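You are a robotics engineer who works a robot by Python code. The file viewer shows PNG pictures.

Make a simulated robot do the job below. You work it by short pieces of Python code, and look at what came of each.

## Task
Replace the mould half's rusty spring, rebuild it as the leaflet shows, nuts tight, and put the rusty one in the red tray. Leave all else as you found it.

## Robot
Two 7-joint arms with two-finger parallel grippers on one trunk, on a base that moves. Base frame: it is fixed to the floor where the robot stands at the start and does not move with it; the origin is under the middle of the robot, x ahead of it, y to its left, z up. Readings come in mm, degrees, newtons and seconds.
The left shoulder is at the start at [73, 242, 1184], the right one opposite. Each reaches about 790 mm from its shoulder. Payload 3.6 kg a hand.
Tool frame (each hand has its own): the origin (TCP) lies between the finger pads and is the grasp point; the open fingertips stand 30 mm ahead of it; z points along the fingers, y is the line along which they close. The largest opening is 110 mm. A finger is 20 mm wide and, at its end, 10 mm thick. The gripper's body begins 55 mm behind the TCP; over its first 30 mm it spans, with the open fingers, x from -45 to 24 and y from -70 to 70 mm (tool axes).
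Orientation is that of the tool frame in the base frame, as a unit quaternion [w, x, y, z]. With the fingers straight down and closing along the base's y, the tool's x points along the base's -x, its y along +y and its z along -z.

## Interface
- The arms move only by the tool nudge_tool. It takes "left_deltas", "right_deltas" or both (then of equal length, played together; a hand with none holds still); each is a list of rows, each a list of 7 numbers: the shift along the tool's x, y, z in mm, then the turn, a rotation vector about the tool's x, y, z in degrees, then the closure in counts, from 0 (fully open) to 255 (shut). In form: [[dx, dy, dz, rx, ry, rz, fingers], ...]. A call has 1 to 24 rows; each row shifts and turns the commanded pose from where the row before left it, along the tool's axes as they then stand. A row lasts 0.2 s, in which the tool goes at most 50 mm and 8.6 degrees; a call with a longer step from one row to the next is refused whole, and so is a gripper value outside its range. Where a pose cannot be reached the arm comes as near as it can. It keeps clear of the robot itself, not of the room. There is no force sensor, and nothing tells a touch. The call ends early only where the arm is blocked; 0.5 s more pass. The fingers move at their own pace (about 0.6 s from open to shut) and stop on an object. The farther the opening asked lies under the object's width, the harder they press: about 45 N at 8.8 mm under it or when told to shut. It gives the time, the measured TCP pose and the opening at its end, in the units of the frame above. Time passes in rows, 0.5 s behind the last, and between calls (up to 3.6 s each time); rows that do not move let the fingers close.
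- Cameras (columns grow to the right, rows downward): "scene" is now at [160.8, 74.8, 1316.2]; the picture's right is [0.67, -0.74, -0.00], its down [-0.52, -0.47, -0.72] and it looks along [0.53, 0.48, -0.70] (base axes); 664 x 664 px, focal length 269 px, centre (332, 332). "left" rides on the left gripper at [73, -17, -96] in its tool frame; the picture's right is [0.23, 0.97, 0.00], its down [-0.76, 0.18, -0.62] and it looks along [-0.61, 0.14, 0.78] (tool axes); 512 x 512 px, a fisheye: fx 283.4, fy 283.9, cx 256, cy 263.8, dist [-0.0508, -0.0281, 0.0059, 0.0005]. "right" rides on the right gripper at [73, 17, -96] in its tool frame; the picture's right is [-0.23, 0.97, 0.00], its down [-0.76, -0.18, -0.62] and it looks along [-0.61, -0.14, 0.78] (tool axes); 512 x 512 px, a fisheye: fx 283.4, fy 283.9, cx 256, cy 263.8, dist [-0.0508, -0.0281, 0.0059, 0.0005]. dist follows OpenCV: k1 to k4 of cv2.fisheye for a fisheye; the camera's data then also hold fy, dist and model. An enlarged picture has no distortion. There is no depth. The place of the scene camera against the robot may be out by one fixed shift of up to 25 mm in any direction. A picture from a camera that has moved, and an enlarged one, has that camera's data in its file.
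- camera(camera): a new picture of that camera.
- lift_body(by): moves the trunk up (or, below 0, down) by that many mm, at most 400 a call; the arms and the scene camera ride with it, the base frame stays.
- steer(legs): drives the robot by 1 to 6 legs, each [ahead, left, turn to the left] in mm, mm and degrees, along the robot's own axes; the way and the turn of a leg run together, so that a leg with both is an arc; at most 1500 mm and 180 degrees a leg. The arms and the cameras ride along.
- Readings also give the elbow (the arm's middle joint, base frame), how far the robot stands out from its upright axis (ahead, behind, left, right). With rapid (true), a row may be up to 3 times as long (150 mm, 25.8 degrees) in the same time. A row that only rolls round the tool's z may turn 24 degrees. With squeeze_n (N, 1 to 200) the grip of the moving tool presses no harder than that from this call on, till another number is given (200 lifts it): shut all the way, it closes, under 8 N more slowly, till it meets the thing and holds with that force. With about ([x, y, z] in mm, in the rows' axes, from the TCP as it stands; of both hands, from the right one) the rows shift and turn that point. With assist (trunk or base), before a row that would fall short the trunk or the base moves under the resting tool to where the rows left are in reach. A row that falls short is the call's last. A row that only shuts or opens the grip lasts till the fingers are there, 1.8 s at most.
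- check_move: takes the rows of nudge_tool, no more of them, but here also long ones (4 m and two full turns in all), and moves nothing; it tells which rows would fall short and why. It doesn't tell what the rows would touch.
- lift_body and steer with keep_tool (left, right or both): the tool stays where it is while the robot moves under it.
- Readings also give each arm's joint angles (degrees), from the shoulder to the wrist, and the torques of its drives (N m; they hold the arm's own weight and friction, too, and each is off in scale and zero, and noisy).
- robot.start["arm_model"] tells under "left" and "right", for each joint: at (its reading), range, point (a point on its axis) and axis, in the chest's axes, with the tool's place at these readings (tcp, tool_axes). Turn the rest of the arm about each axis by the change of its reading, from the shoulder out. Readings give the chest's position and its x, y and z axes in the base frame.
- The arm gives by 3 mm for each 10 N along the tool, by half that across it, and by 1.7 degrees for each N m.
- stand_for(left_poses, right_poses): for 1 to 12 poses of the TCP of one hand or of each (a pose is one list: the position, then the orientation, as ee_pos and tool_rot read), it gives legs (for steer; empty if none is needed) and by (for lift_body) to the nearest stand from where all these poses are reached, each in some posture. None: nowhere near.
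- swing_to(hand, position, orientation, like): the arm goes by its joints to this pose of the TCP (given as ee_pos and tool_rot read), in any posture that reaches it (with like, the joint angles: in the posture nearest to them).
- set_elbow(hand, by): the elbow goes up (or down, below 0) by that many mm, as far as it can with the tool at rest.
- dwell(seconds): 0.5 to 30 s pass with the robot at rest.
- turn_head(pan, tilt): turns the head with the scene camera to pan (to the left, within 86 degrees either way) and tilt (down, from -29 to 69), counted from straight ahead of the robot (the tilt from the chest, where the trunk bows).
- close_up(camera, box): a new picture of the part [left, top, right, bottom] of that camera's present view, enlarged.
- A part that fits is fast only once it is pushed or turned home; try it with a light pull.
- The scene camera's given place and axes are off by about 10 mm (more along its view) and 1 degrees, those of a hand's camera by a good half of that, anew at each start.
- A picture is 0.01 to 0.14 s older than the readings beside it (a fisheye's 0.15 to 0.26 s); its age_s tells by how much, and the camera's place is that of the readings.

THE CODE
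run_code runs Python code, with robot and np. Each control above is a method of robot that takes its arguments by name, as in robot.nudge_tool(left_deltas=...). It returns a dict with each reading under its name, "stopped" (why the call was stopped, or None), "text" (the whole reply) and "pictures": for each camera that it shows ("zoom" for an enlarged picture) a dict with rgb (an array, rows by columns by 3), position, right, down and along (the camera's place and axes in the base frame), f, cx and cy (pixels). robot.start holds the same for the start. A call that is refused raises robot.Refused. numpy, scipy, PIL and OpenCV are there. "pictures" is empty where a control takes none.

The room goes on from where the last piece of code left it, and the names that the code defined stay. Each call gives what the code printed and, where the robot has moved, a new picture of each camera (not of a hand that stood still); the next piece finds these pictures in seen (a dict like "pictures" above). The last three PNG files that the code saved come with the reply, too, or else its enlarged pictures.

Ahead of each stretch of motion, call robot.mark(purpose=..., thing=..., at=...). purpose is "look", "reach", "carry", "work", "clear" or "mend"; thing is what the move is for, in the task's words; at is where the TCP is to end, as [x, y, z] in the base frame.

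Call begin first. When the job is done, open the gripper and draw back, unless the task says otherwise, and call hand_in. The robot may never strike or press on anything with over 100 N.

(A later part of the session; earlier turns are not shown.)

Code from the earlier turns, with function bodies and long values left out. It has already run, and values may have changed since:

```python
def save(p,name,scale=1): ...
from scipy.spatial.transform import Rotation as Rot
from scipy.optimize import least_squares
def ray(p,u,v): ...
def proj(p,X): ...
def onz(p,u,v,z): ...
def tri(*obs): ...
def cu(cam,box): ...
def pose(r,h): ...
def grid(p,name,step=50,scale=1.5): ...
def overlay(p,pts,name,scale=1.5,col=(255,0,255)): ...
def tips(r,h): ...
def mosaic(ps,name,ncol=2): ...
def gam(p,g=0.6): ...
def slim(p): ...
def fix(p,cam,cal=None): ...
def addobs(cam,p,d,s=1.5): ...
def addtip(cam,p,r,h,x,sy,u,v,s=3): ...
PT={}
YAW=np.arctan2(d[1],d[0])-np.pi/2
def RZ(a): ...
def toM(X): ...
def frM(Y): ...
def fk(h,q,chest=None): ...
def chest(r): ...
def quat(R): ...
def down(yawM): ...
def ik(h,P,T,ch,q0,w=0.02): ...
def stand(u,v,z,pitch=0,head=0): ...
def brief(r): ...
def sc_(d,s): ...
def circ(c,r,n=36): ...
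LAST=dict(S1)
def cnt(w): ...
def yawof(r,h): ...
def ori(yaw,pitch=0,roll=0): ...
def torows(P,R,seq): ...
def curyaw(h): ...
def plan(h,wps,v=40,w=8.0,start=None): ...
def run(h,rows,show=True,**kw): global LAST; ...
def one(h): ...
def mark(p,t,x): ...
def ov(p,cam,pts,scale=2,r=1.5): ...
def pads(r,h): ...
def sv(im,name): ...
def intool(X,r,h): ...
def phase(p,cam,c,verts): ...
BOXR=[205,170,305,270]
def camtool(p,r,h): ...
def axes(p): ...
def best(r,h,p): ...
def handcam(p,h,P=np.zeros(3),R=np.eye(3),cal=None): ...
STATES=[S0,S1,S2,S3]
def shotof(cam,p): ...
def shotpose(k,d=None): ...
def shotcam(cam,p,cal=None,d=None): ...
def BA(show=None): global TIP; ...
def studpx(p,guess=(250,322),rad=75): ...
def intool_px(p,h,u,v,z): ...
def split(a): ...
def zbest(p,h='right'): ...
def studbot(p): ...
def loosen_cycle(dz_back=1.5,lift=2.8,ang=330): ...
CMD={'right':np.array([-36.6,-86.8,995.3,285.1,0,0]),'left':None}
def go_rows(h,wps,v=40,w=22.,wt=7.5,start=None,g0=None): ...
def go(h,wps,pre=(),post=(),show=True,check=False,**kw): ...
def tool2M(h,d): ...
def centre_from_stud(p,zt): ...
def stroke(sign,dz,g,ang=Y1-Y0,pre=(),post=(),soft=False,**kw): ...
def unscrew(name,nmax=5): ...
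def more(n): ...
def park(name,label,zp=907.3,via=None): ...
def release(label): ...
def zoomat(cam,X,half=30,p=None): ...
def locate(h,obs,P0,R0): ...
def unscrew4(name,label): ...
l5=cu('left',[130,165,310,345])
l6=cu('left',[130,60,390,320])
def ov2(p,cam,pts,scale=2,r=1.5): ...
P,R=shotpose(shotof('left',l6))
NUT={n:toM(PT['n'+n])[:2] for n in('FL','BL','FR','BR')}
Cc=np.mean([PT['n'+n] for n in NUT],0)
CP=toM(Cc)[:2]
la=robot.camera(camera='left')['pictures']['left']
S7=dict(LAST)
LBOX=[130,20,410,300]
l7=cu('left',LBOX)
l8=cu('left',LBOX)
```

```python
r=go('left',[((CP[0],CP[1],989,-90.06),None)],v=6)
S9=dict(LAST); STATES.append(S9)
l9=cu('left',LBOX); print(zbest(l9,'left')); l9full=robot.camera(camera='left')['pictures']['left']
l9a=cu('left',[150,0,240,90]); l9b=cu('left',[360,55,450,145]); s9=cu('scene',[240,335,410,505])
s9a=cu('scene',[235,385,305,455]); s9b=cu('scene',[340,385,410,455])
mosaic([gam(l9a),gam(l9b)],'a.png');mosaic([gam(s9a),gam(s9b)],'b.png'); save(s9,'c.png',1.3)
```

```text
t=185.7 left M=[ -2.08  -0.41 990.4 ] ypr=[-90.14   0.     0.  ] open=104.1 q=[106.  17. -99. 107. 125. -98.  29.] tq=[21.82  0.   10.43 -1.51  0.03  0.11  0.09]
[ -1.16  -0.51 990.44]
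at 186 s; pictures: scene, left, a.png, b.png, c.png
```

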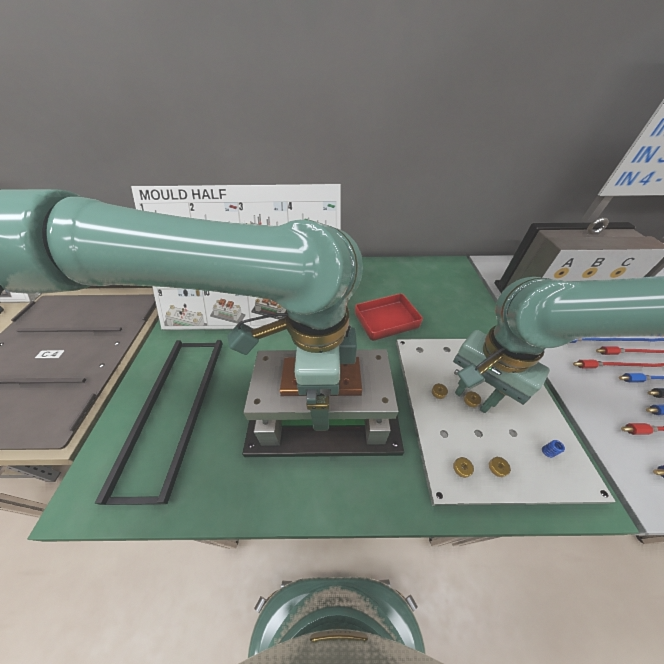

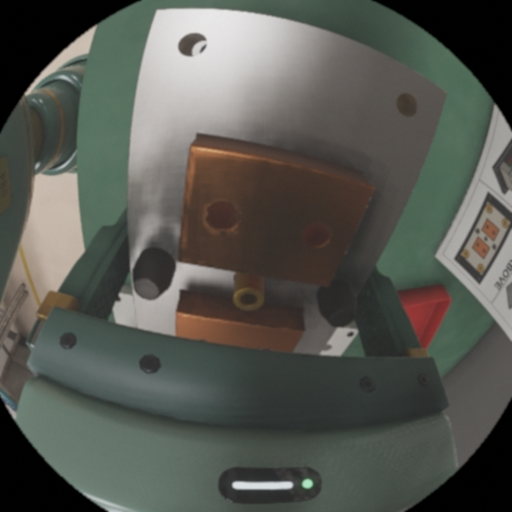

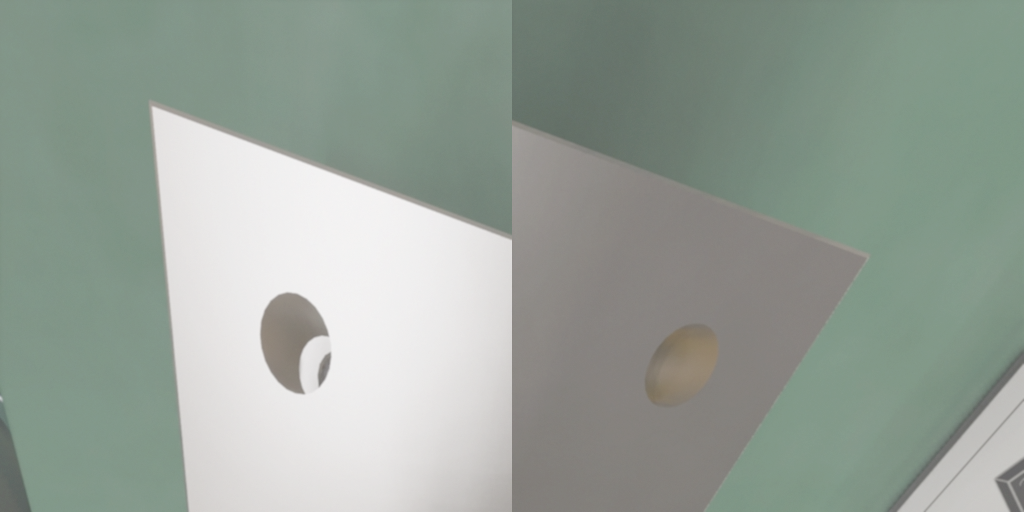

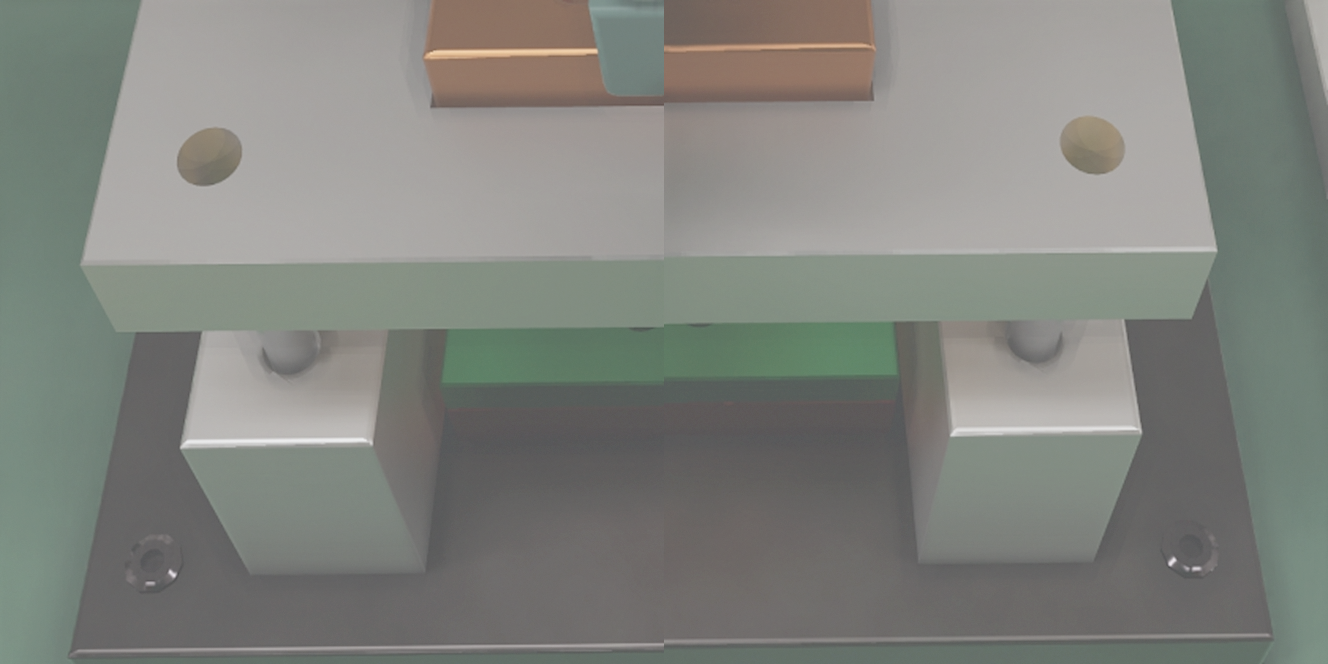

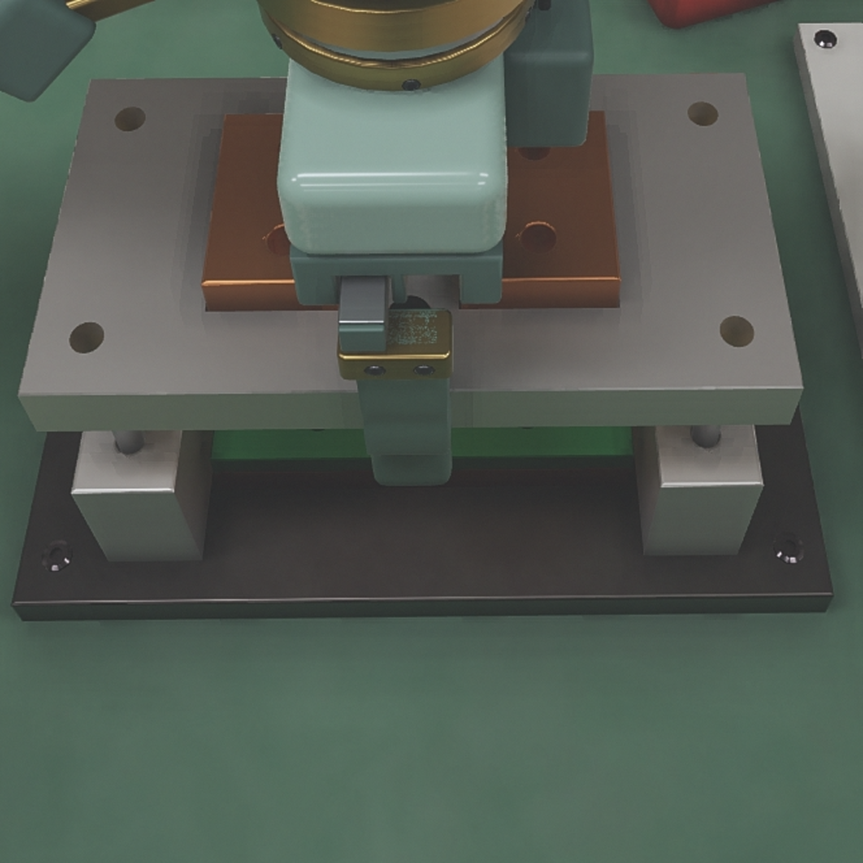

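```python
mark('carry','top plate',(0,270,1020))
r=go('left',[((CP[0],CP[1],1012,-90.06),None),((0,60,1022,-90.06),None),((0,270,1022,-90.06),None)],v=[15,30,35])
l10=cu('left',LBOX); s10=cu('scene',[240,335,410,505]); save(s10,'a.png',1.5)
```

```text
t=188.3 left M=[  -0.38  272.33 1024.5 ] ypr=[-90.14   0.     0.  ] open=104.1 q=[ 110.   66.  -98.  122.  131. -109.    1.] tq=[19.01 -2.21  9.85 -1.39  0.04 -0.07  0.12]
at 188 s; pictures: scene, left, a.png
```

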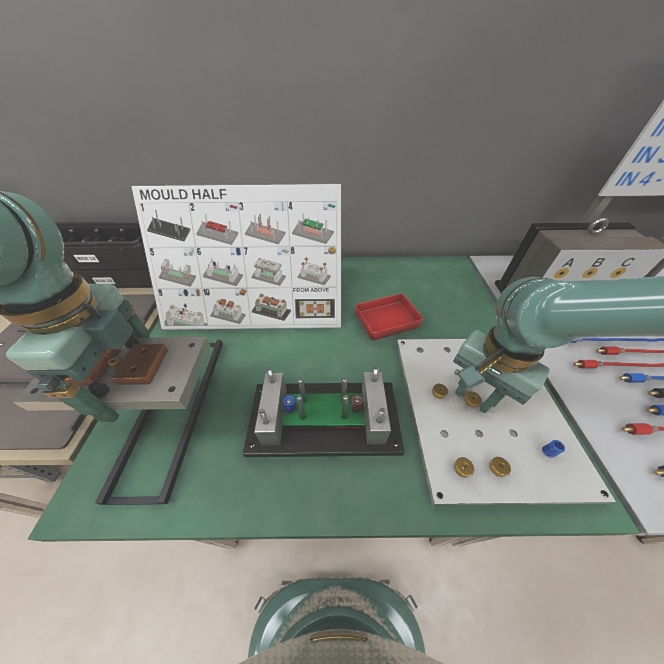

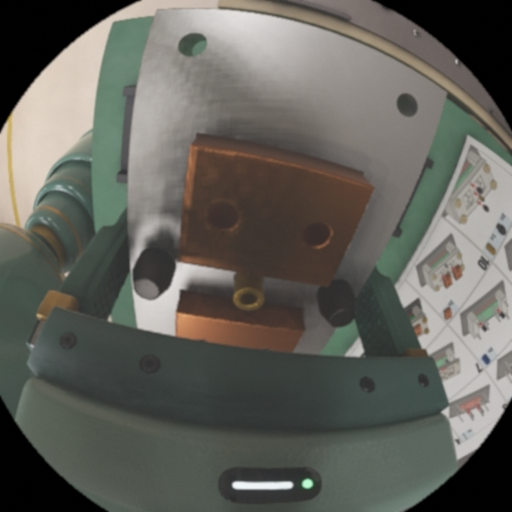

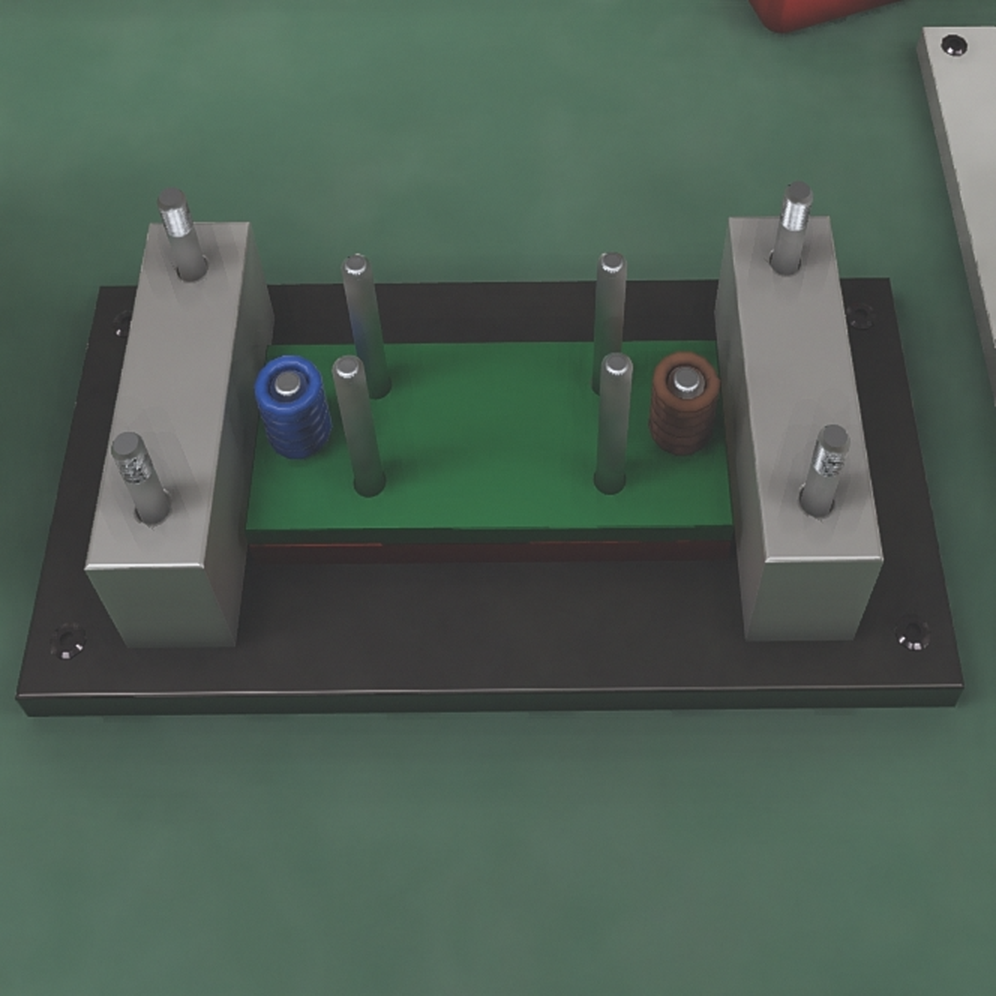

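```python
def refine_scene(p,pairs):
    """small pose fix of a scene picture from known points"""
    q0=fix(p,'scene2')
    def mk(x):
        q=dict(q0);q['position']=q0['position']+x[:3];R=Rot.from_rotvec(x[3:],degrees=True).as_matrix()
        for k in('right','down','along'): q[k]=R@q0[k]
        return q
    f=lambda x:np.concatenate([((proj(mk(x),np.array([X for X,_ in pairs]))-np.array([uv for _,uv in pairs]))/0.8).ravel(),x/([.7]*3+[.1]*3)])
    s=least_squares(f,np.zeros(6)); print('fix',s.x,'res',np.abs(s.fun[:-6]).max()); return mk(s.x)
k=1/1.5
sc10=refine_scene(s10,[(PT['nFL'],(127*k,443*k)),(PT['nBL'],(171*k,196*k)),(PT['nFR'],(834*k,436*k)),(PT['nBR'],(799*k,191*k)),(PT['sFL'],(68*k,639*k)),(PT['sFR'],(913*k,633*k)),(PT['wBL'],(954*k,46*k))])
def onu(p,a,b,u):
    o,d=ray(p,a,b); o=toM(o); d=RZ(-np.degrees(YAW))@d; return o+d*(u-o[0])/d[0]
print('guide L',onu(sc10,288*k,381*k,CP[0]),'guide R',onu(sc10,686*k,378*k,CP[0]))
print('pins',[toM(onz(sc10,a*k,b*k,965.65)) for a,b in((347,364),(356,262),(617,362),(612,261))])
print('pin foot',onu(sc10,609*k,480*k,-15.7),onu(sc10,369*k,483*k,-15.7))
print('spacer',[toM(onz(sc10,a*k,b*k,930.7)) for a,b in((765,561),(883,560),(729,218),(204,567),(86,568))])
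z1=cu('scene',[335,380,385,430]); z2=cu('scene',[530,425,580,475]); z3=cu('scene',[345,275,435,365])
mosaic([gam(z1,.7),gam(z2,.7)],'a.png'); save(z3,'b.png',1.2)
```

```text
fix [-0.33  0.08  0.99 -0.03  0.01  0.06] res 1.5783584710982268
guide L [ -0.69  53.57 930.37] guide R [ -0.69 -55.98 929.8 ]
pins [array([-14.97,  32.95, 965.65]), array([ 14.97,  32.76, 965.65]), array([-15.17, -35.21, 965.65]), array([ 14.5 , -35.13, 965.65])]
pin foot [-15.7  -35.06 898.79] [-15.7   33.04 898.43]
spacer [array([-52.27, -72.24, 930.7 ]), array([ -52.33, -102.11,  930.7 ]), array([ 50.93, -72.38, 930.7 ]), array([-52.33,  69.68, 930.7 ]), array([-52.27,  99.51, 930.7 ])]
at 188 s; pictures: a.png, b.png
```

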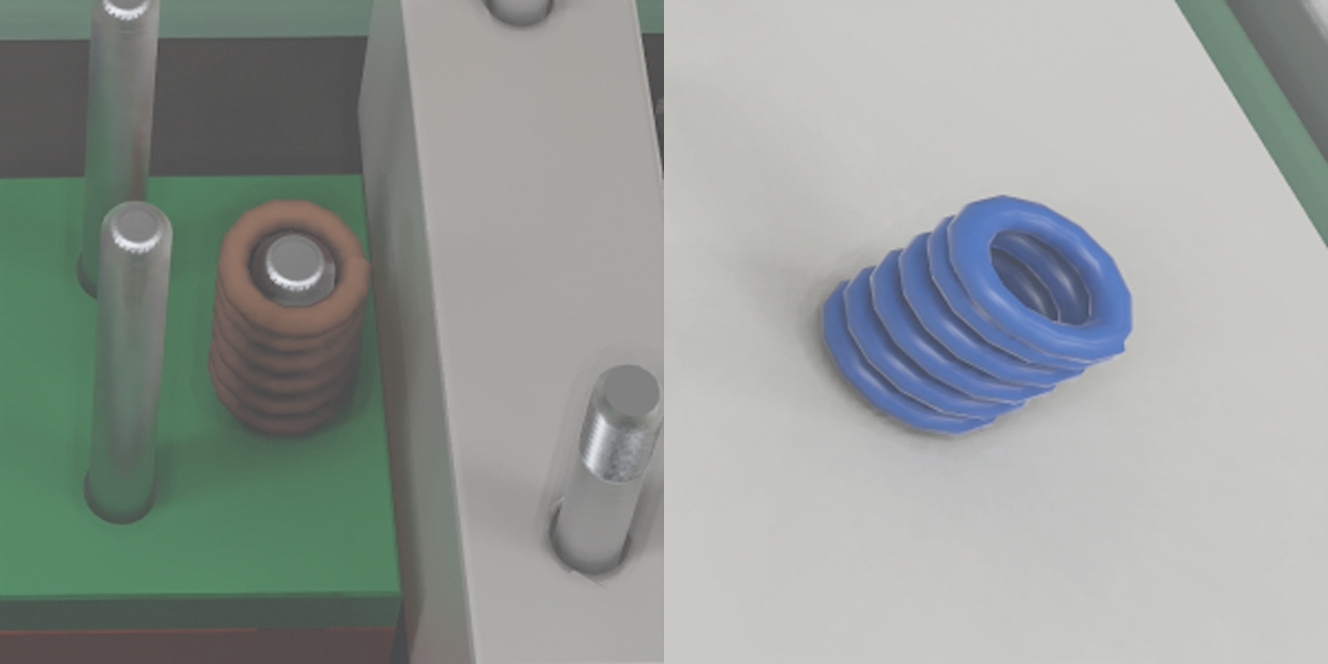

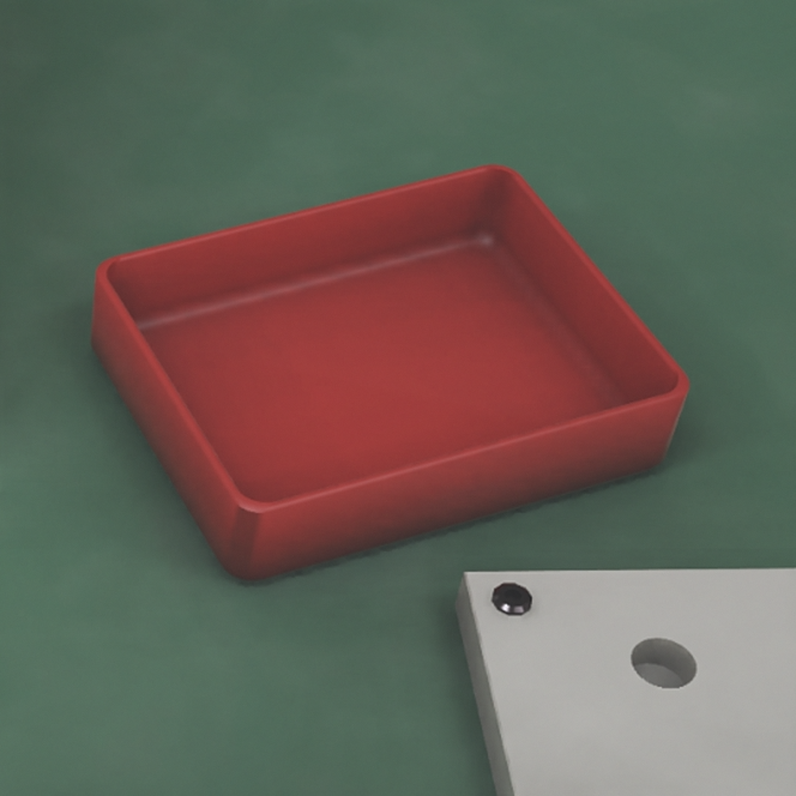

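```python
def same(p,ref):
    q=dict(p)
    for k_ in('position','right','down','along'): q[k_]=ref[k_]
    return q
print('base',toM(PT['baFL']),onu(sc10,27*k,716*k,toM(PT['baFL'])[0]))
t3=same(z3,sc10); kk=1/1.2
ZT=onu(sc10,27*k,716*k,toM(PT['baFL'])[0])[2]
b=toM(onz(t3,245*kk,582*kk,ZT)); print('tray foot',b,'rim',onu(t3,252*kk,513*kk,b[0]))
ZR=onu(t3,252*kk,513*kk,b[0])[2]
cs=np.array([toM(onz(t3,a*kk,c*kk,ZR)) for a,c in((243,516),(697,390),(507,160),(92,262))]); print(cs,cs.mean(0))
print('floor corner',onu(t3,488*kk,240*kk,cs[2][0]-6))
t2=same(z2,sc10); t1=same(z1,sc10)
print('new spring',[toM(onz(t2,1040-664,277,z)) for z in(901,903,905)])
print('rusty',onu(t1,295,266,CP[0]),onu(t1,219,266,CP[0]),onu(t1,370,266,CP[0]),onu(t1,250,266,CP[0]),onu(t1,338,266,CP[0]),onu(t1,267,264,CP[0]),onu(t1,322,264,CP[0]))
GP=np.array([CP[0],-56.1]); TR=cs.mean(0)[:2]
for yw in(90,-90):
    rows,_,_=go_rows('right',[((25,-270,940,-45 if yw<0 else -30),None),((5,-130,1015,yw*0.8),None),((*GP,1010,yw),None),((*GP,942,yw),None)],w=22)
    print(yw,len(rows),robot.check_move(right_deltas=rows[:24])['text'])
for dx in(0,-20):
  for yw in (90,45,0):
    st=CMD['right']; R0=ori(*st[3:6])
    rows=torows(frM(st[:3]),R0,[(frM([*GP,1010]),ori(90),255),(frM([TR[0]+dx,TR[1],1000]),ori(yw),255),(frM([TR[0]+dx,TR[1],908]),ori(yw),255)])
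    print(dx,yw,robot.check_move(right_deltas=rows)['text'])
```

```text
base [-64.69 128.21 874.73] [-64.69 129.85 857.22]
tray foot [ 184.76 -109.38  857.22] rim [ 184.76 -108.27  883.77]
[[ 183.79 -105.92  883.77]
 [ 226.42 -229.13  883.77]
 [ 320.22 -196.81  883.77]
 [ 278.27  -74.67  883.77]] [ 252.17 -151.63  883.77]
floor corner [ 314.22 -194.88  858.6 ]
new spring [array([ -66.69, -361.24,  901.  ]), array([ -67.37, -359.61,  903.  ]), array([ -68.05, -357.97,  905.  ])]
rusty [ -0.69 -56.27 928.09] [ -0.69 -46.99 928.28] [ -0.69 -65.43 927.9 ] [ -0.69 -50.77 928.21] [ -0.69 -61.52 927.98] [ -0.69 -52.82 928.67] [ -0.69 -59.53 928.53]
90 11 every row is in reach
-90 10 every row is in reach
0 90 right hand would fall short: row 3 (row 3: the arm is stretched; short by 12.0 mm and 0.0 degrees; the last pose is in reach with the trunk moved by -150.0 mm; with assist the robot looks for a place from which the rows are in reach)
0 45 right hand would fall short: row 3 (row 3: the arm is stretched; short by 12.0 mm and 0.0 degrees; the last pose is in reach with the trunk moved by -150.0 mm; with assist the robot looks for a place from which the rows are in reach)
0 0 right hand would fall short: row 3 (row 3: the arm is stretched; short by 20.0 mm and 0.0 degrees; the last pose is in reach with the trunk moved by -150.0 mm; with assist the robot looks for a place from which the rows are in reach)
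-20 90 every row is in reach
-20 45 every row is in reach
-20 0 every row is in reach
at 188 s; pictures: scene
```

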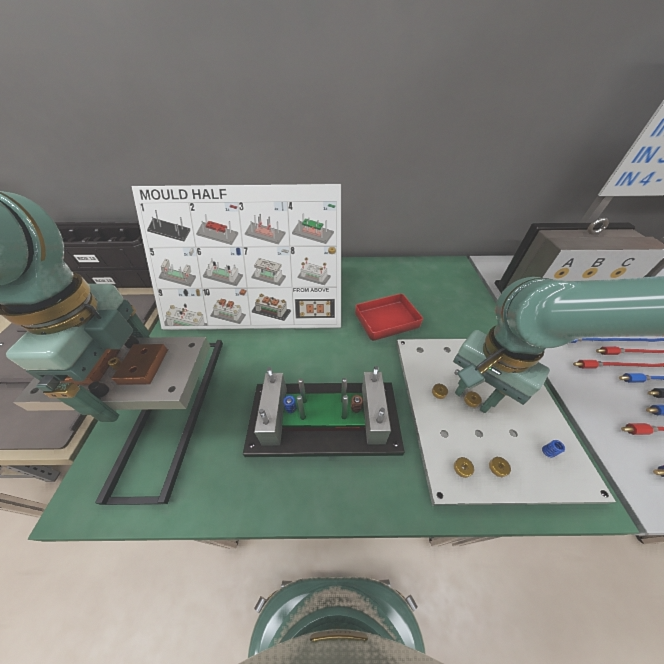

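```python
CMD['right'][:3]=[24.3,-270.2,908.6]
mark('reach','rusty spring',(*GP,942))
r=go('right',[((24.3,-270.2,935,-45),None),((8,-140,1015,45),cnt(32)),((*GP,1010,90),cnt(31)),((*GP,972,90),cnt(31))],v=[25,40,35,18],w=20,rapid=True)
S11=dict(LAST); STATES.append(S11)
r11=cu('right',[185,130,325,270]); print(zbest(r11))
G3=frM([*GP,930])
sv(ov2(r11,'right',list(PT.values())+[G3]),'a.png')
```

```text
t=191.9 right M=[ -0.84 -56.68 972.6 ] ypr=[89.86 -0.16 -0.03] open=31.0 q=[ 104.   20. -100.  109.  121.  -97.   28.] tq=[15.55 -0.24  6.15 -0.82  0.    0.    0.06]
[ -0.42 -56.29 972.48]
at 192 s; pictures: scene, right, a.png
```

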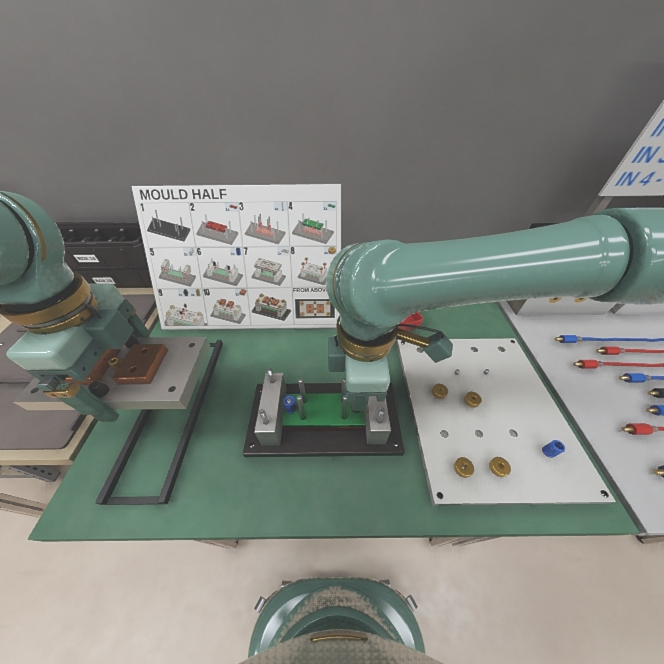

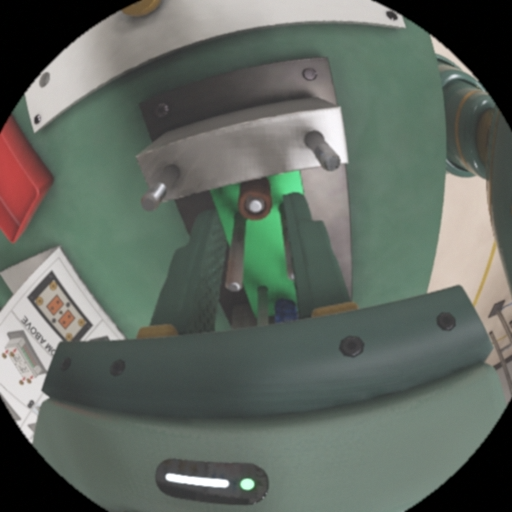

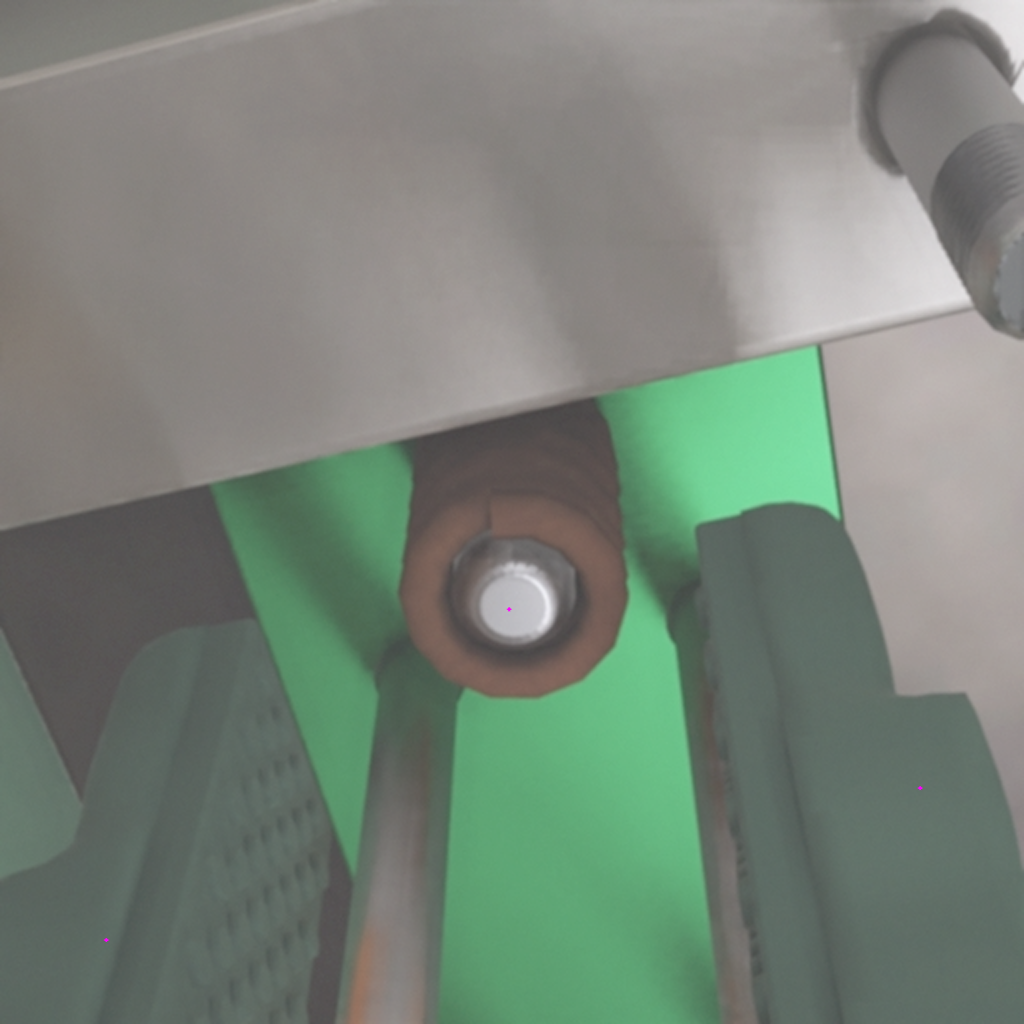

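```python
d=intool_px(r11,'right',515/2,609/2,972.3-930); print(d)
CMD['right'][:2]=GP-tool2M('right',[d[0],d[1],0])[:2]; CMD['right'][2]=972.3; print(CMD['right'])
r=go('right',[((*GP,942,90),None)],v=12,post=[255])
r12=cu('right',BOXR); print(zbest(r12))
if 14<LAST['right_opening']<21:
    mark('carry','rusty spring',(228,-150,905))
    r=go('right',[((*GP,980,90),None)],v=10)
    r13=cu('right',BOXR); print(zbest(r13)); mosaic([gam(r12),gam(r13)],'a.png')
```

```text
[-0.14  0.78 42.3 ]
[  0.09 -56.24 972.3   90.     0.     0.  ]
t=193.6 right M=[ -1.09 -56.17 942.6 ] ypr=[89.86  0.    0.  ] open=17.8 q=[ 100.   19. -101.  108.  117.  -95.   28.] tq=[15.3  -1.29  6.09 -0.58 -0.05  0.06  0.01]
[ -0.84 -55.93 942.45]
t=195.0 right M=[ -2.64 -55.75 980.9 ] ypr=[89.86  0.    0.  ] open=17.8 q=[105.  20. -99. 109. 123. -97.  28.] tq=[15.31 -0.34  6.13 -1.51  0.   -0.01 -0.04]
[ -2.65 -55.57 980.17]
at 195 s; pictures: scene, right, a.png
```

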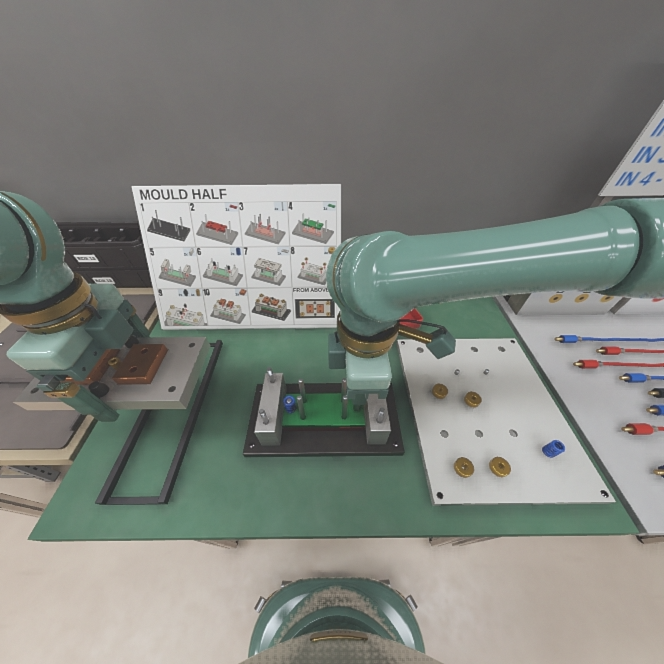

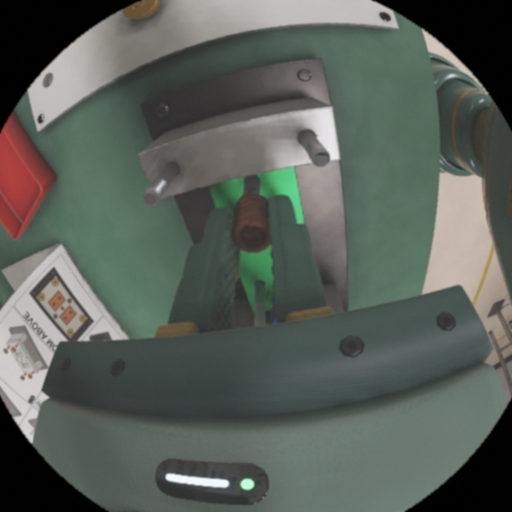

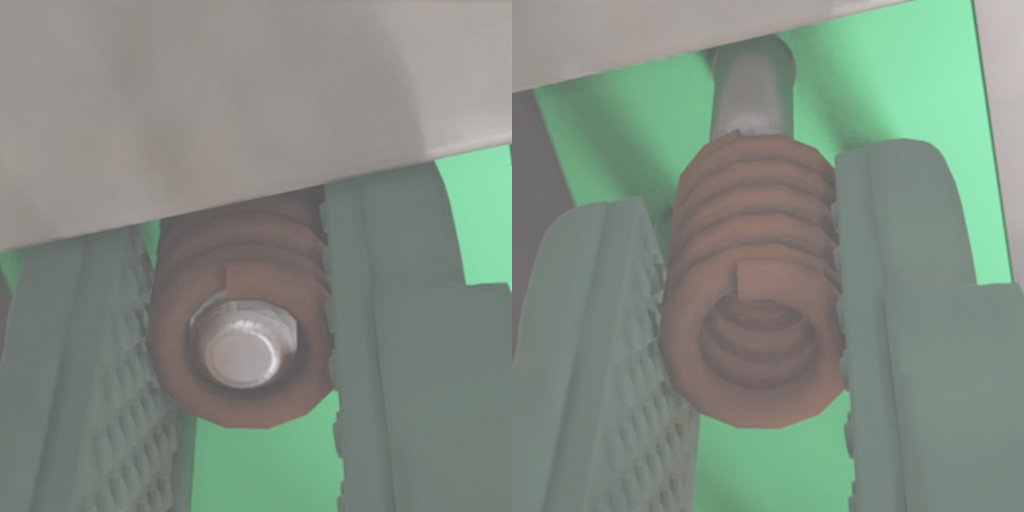

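```python
scf=same(seen['scene'],sc10)
print('leaflet edge',toM(onz(scf,341,328,859)),onu(scf,341,184,300))
TP=(231,-163)
w=[((*GP,1018,90),None),((70,-90,1024,68),None),((205,-158,985,28),None),((*TP,945,19),None),((*TP,914,19),None)]
go('right',w,v=[20,40,40,30,15],w=7.5,check=True)
mark('carry','rusty spring',(*TP,905))
r=go('right',w,v=[20,40,40,30,15],w=7.5)
S14=dict(LAST); STATES.append(S14)
r14=cu('right',[110,90,410,390]); s14=cu('scene',[345,270,435,360]); print(zbest(r14))
```

```text
leaflet edge [223.76 -38.38 859.  ] [ 300.    -34.93 1149.  ]
15 every row is in reach
Traceback (most recent call last):
  File "code56", line 8, in <module>
    r=go('right',w,v=[20,40,40,30,15],w=7.5)
  File "code30", line 26, in go
    r=run(h,rows,show=False,**kw); CMD[h]=end; UY[h]=end[3]
  File "code18", line 42, in run
    r=robot.nudge_tool(**{h+'_deltas':part},**kw); LAST.update(r); GR[h]=part[-1][6]
Refused: row 5 steps farther than a row can; nothing moved
at 195 s; pictures: scene
```

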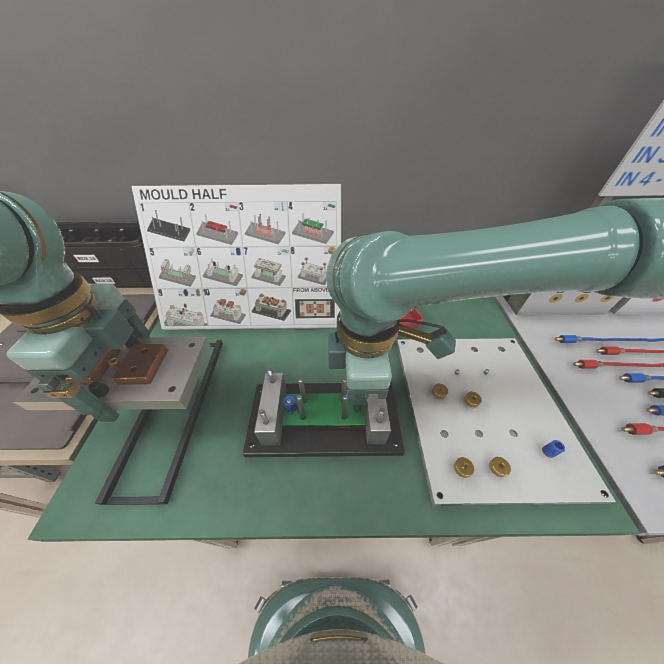

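```python
for ww in (7,6.5,6,5.5,5):
    rows,_,_=go_rows('right',w,v=[20,40,40,30,15],w=ww)
    if np.abs(np.array(rows)[:,5]).max()<8.5: break
r=go('right',w,v=[20,40,40,30,15],w=ww)
S14=dict(LAST); STATES.append(S14)
r14=cu('right',[110,90,410,390]); s14=cu('scene',[345,270,435,360]); print(zbest(r14))
```

```text
t=198.9 right M=[ 230.7  -162.98  914.  ] ypr=[19.01 -0.07  0.22] open=17.8 q=[  95.    9. -104.   41.  127.  -93.   40.] tq=[20.89 -0.52  3.41 -1.61 -0.02  0.05  0.04]
[ 230.87 -162.8   914.24]
at 199 s; pictures: scene, right, 233_zoom.png, 234_zoom.png
```

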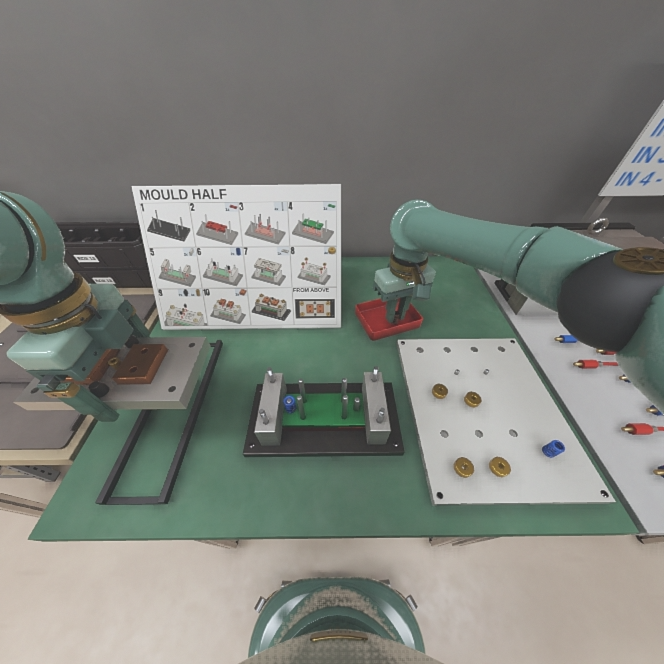

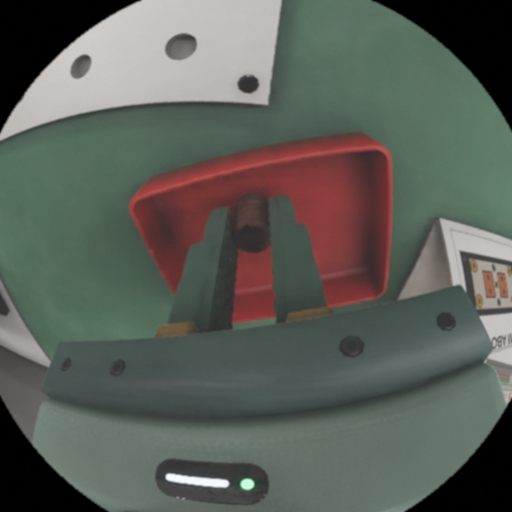

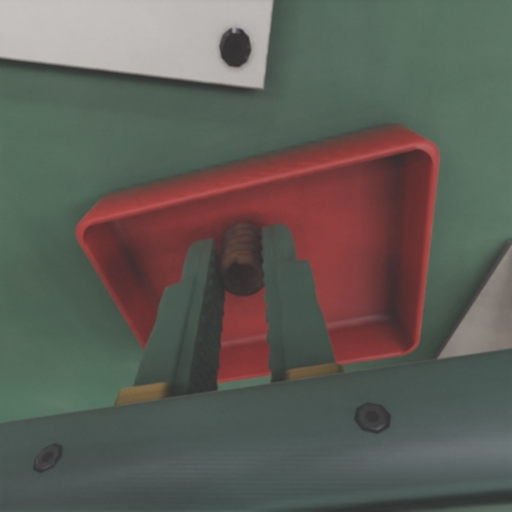

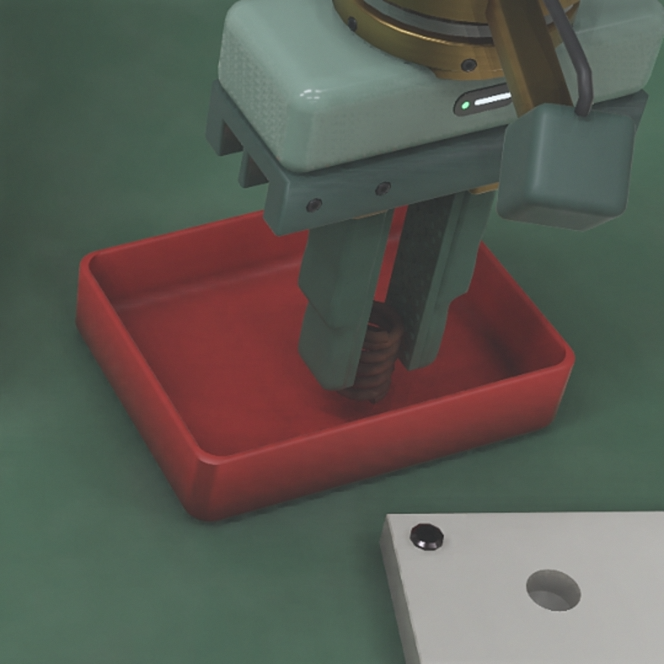

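```python
hc=shotcam('right',r14); sc14=refine_scene(s14,[(PT['wBL'],(427,537)),(PT['hB1'],(553,590))])
for n,a,b in(('rim',(436,146),(208,464)),('foot',(403,125),(204,521)),('rim2',(77,233),(576,358)),('screw',(235,47),(427,537))):
    X,e=tri((hc,*a),(sc14,*b)); print(n,toM(X),e)
# floor crease along the far wall: plane from one view, ray from the other
o,d1=ray(sc14,140,298);_,d2=ray(sc14,290,262); nrm=np.cross(d1,d2)
for a in((235,344),(350,323),(380,318)):
    o2,d=ray(hc,*a); print(toM(o2+d*((o-o2)@nrm)/(d@nrm)))
```

```text
fix [ 0.05 -0.01  0.11 -0.   -0.02  0.  ] res 0.34452990953496965
rim [ 182.48 -106.44  887.99] [1.3, 1.3]
foot [ 181.76 -108.06  862.3 ] [1.0, 1.0]
rim2 [ 229.14 -228.67  882.58] [0.1, 0.1]
screw [ 165.17 -171.76  872.47] [0.1, 0.1]
[10553.88   366.02 -9496.7 ]
[296.17 -89.51 843.75]
[278.38 -81.05 858.7 ]
at 199 s; pictures: none, as the robot has not moved
```

```python
r=go('right',[((*TP,904.5,19),None)],v=5)
pa=cu('right',BOXR); print(zbest(pa))
mark('clear','rusty spring',(*TP,940))
r=run('right',[[0,0,0,0,0,0,cnt(32)]]); pb=cu('right',BOXR)
NS=np.array([-67.5,-359.5])
mark('reach','new spring',(*NS,917))
w=[((*TP,940,19),None),((170,-205,975,32),None),((-20,-335,985,80),None),((*NS,965,90),None),((*NS,946,90),None)]
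for ww in (7,6.5,6,5.5,5):
    rows,_,_=go_rows('right',w,v=[18,40,42,30,15],w=ww)
    if np.abs(np.array(rows)[:,5]).max()<8.5: break
t=robot.check_move(right_deltas=rows)['text']; print(t)
if t.startswith('every'):
    r=go('right',w,v=[18,40,42,30,15],w=ww)
    S15=dict(LAST); STATES.append(S15)
    r15=cu('right',BOXR); print(zbest(r15)); mosaic([gam(pa),gam(pb),gam(r15)],'a.png',3)
```

```text
t=199.7 right M=[ 230.17 -162.38  906.9 ] ypr=[19.01 -0.04  0.11] open=17.8 q=[  94.    8. -104.   39.  126.  -93.   39.] tq=[17.96 -1.35  2.17 -1.06 -0.03  0.28  0.04]
[ 230.53 -162.36  906.25]
t=200.3 right M=[ 228.93 -162.91  904.7 ] ypr=[18.98  0.15 -0.07] open=31.6 q=[  94.    9. -104.   40.  126.  -92.   39.] tq=[19.85 -0.47  3.39 -1.86  0.01  0.05 -0.01]
every row is in reach
t=203.9 right M=[ -68.29 -359.96  945.5 ] ypr=[90.02 -0.16 -0.03] open=31.6 q=[  99.   82. -102.  133.  113.  -98.   -8.] tq=[ 8.   -1.53  4.86 -0.07 -0.02  0.   -0.02]
[ -68.21 -359.85  945.34]
at 204 s; pictures: scene, right, a.png
```

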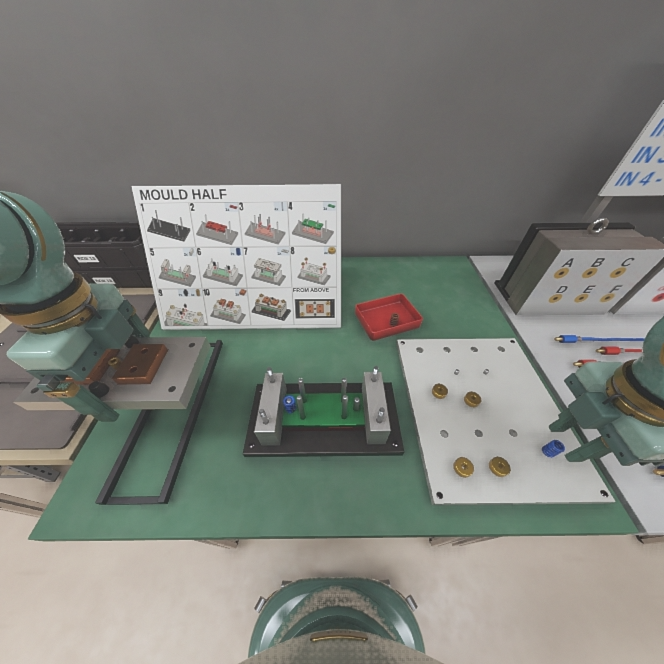

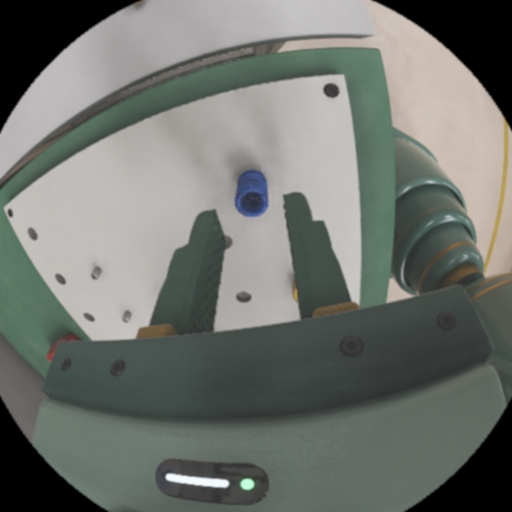

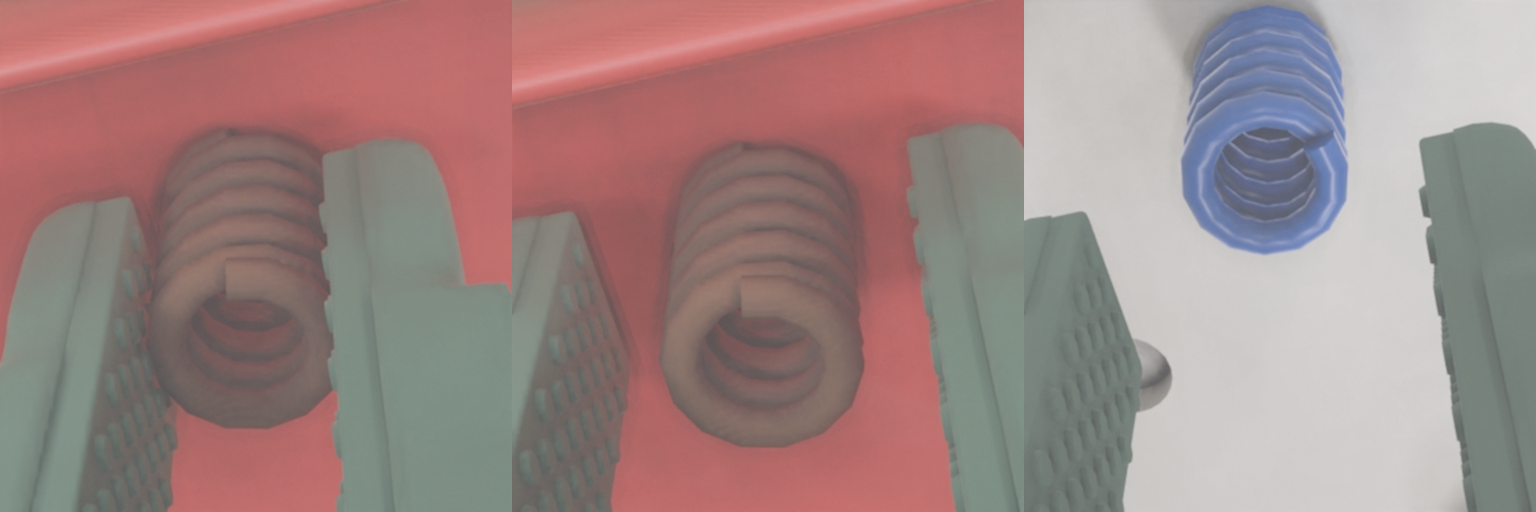

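```python
d=intool_px(r15,'right',241,177,945.5-903.3); print(d, 'rusty in hand',intool_px(r12,'right',243,345,942.3-928.3), 'pin',intool_px(r12,'right',241,355,942.3-930))
CMD['right'][2]=945.6
tg=CMD['right'][:2]+tool2M('right',[d[0],d[1],0])[:2]; print(tg)
r=go('right',[((*tg,917.3,90),None)],v=12,post=[255])
r16=cu('right',BOXR); print(zbest(r16)); mosaic([gam(r16),gam(r12),gam(r13)],'a.png',3)
```

```text
[ 3.33 -0.27 42.2 ] rusty in hand [ 0.42 -0.28 14.  ] pin [ 0.48 -0.42 12.3 ]
[ -67.23 -362.83]
t=205.6 right M=[ -68.49 -362.42  918.1 ] ypr=[90.02 -0.19  0.13] open=17.7 q=[  95.   81. -103.  132.  106.  -93.  -10.] tq=[ 8.47 -0.73  5.08 -0.09 -0.04 -0.05  0.09]
[ -68.6  -362.75  917.74]
at 206 s; pictures: scene, right, a.png
```

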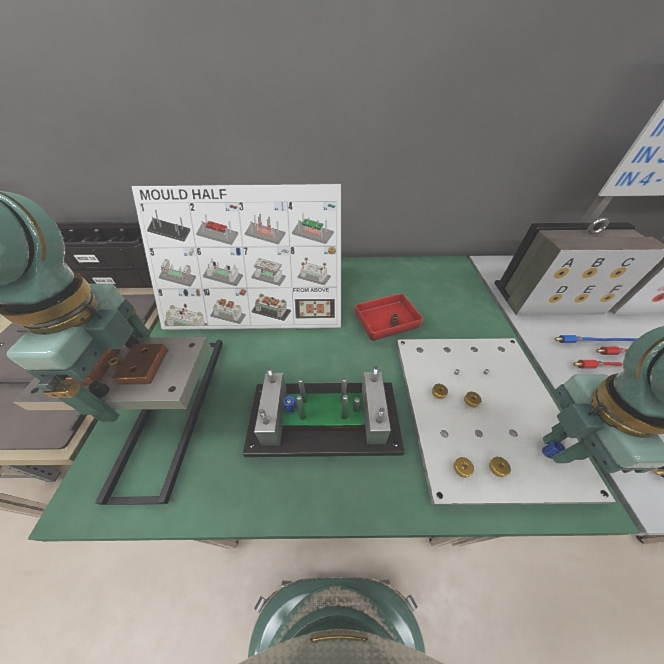

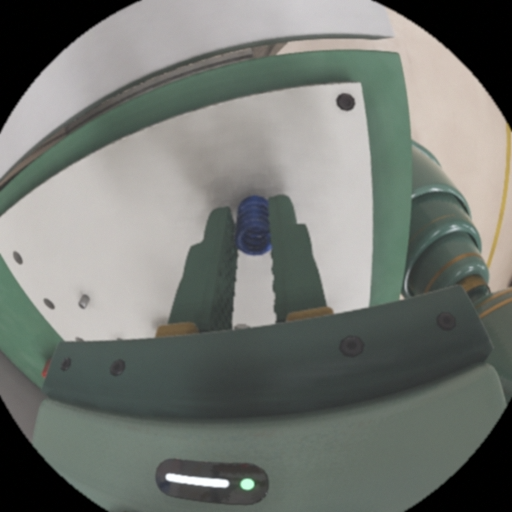

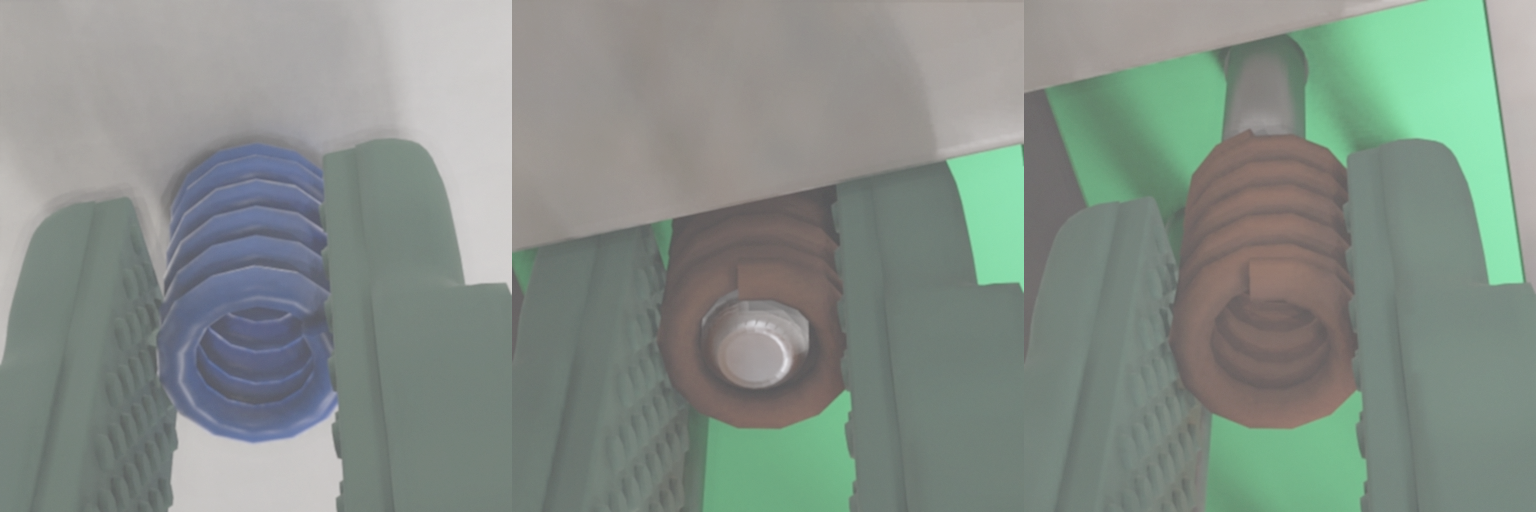

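```python
SO=intool_px(r16,'right',255,356,917.6-903.3); print(SO)
CMD['right'][:3]=[-68.3,-362.7,917.6]
tg=GP-tool2M('right',[SO[0],SO[1],0])[:2]; print(tg)
mark('carry','new spring',(*tg,942))
r=go('right',[((-68.3,-362.7,945,90),None),((-20,-150,1026,90),None),((*tg,1024,90),None),((*tg,988,90),None)],v=[18,42,35,15])
S17=dict(LAST); STATES.append(S17)
r17=cu('right',[205,140,305,240]); print(zbest(r17)); r17b=cu('right',[125,70,365,310])
sv(ov2(r17,'right',[G3]),'a.png'); sv(ov2(r17b,'right',list(PT.values())+[G3]),'b.png')
```

```text
[-1.2   0.47 14.3 ]
[ -0.22 -57.3 ]
t=209.0 right M=[  0.27 -56.52 986.9 ] ypr=[90.02 -0.19  0.13] open=17.7 q=[ 108.   20. -101.  109.  125.  -95.   27.] tq=[15.31 -0.04  6.   -1.13 -0.14  0.12  0.08]
[  0.4  -56.69 987.07]
at 209 s; pictures: scene, right, a.png, b.png
```

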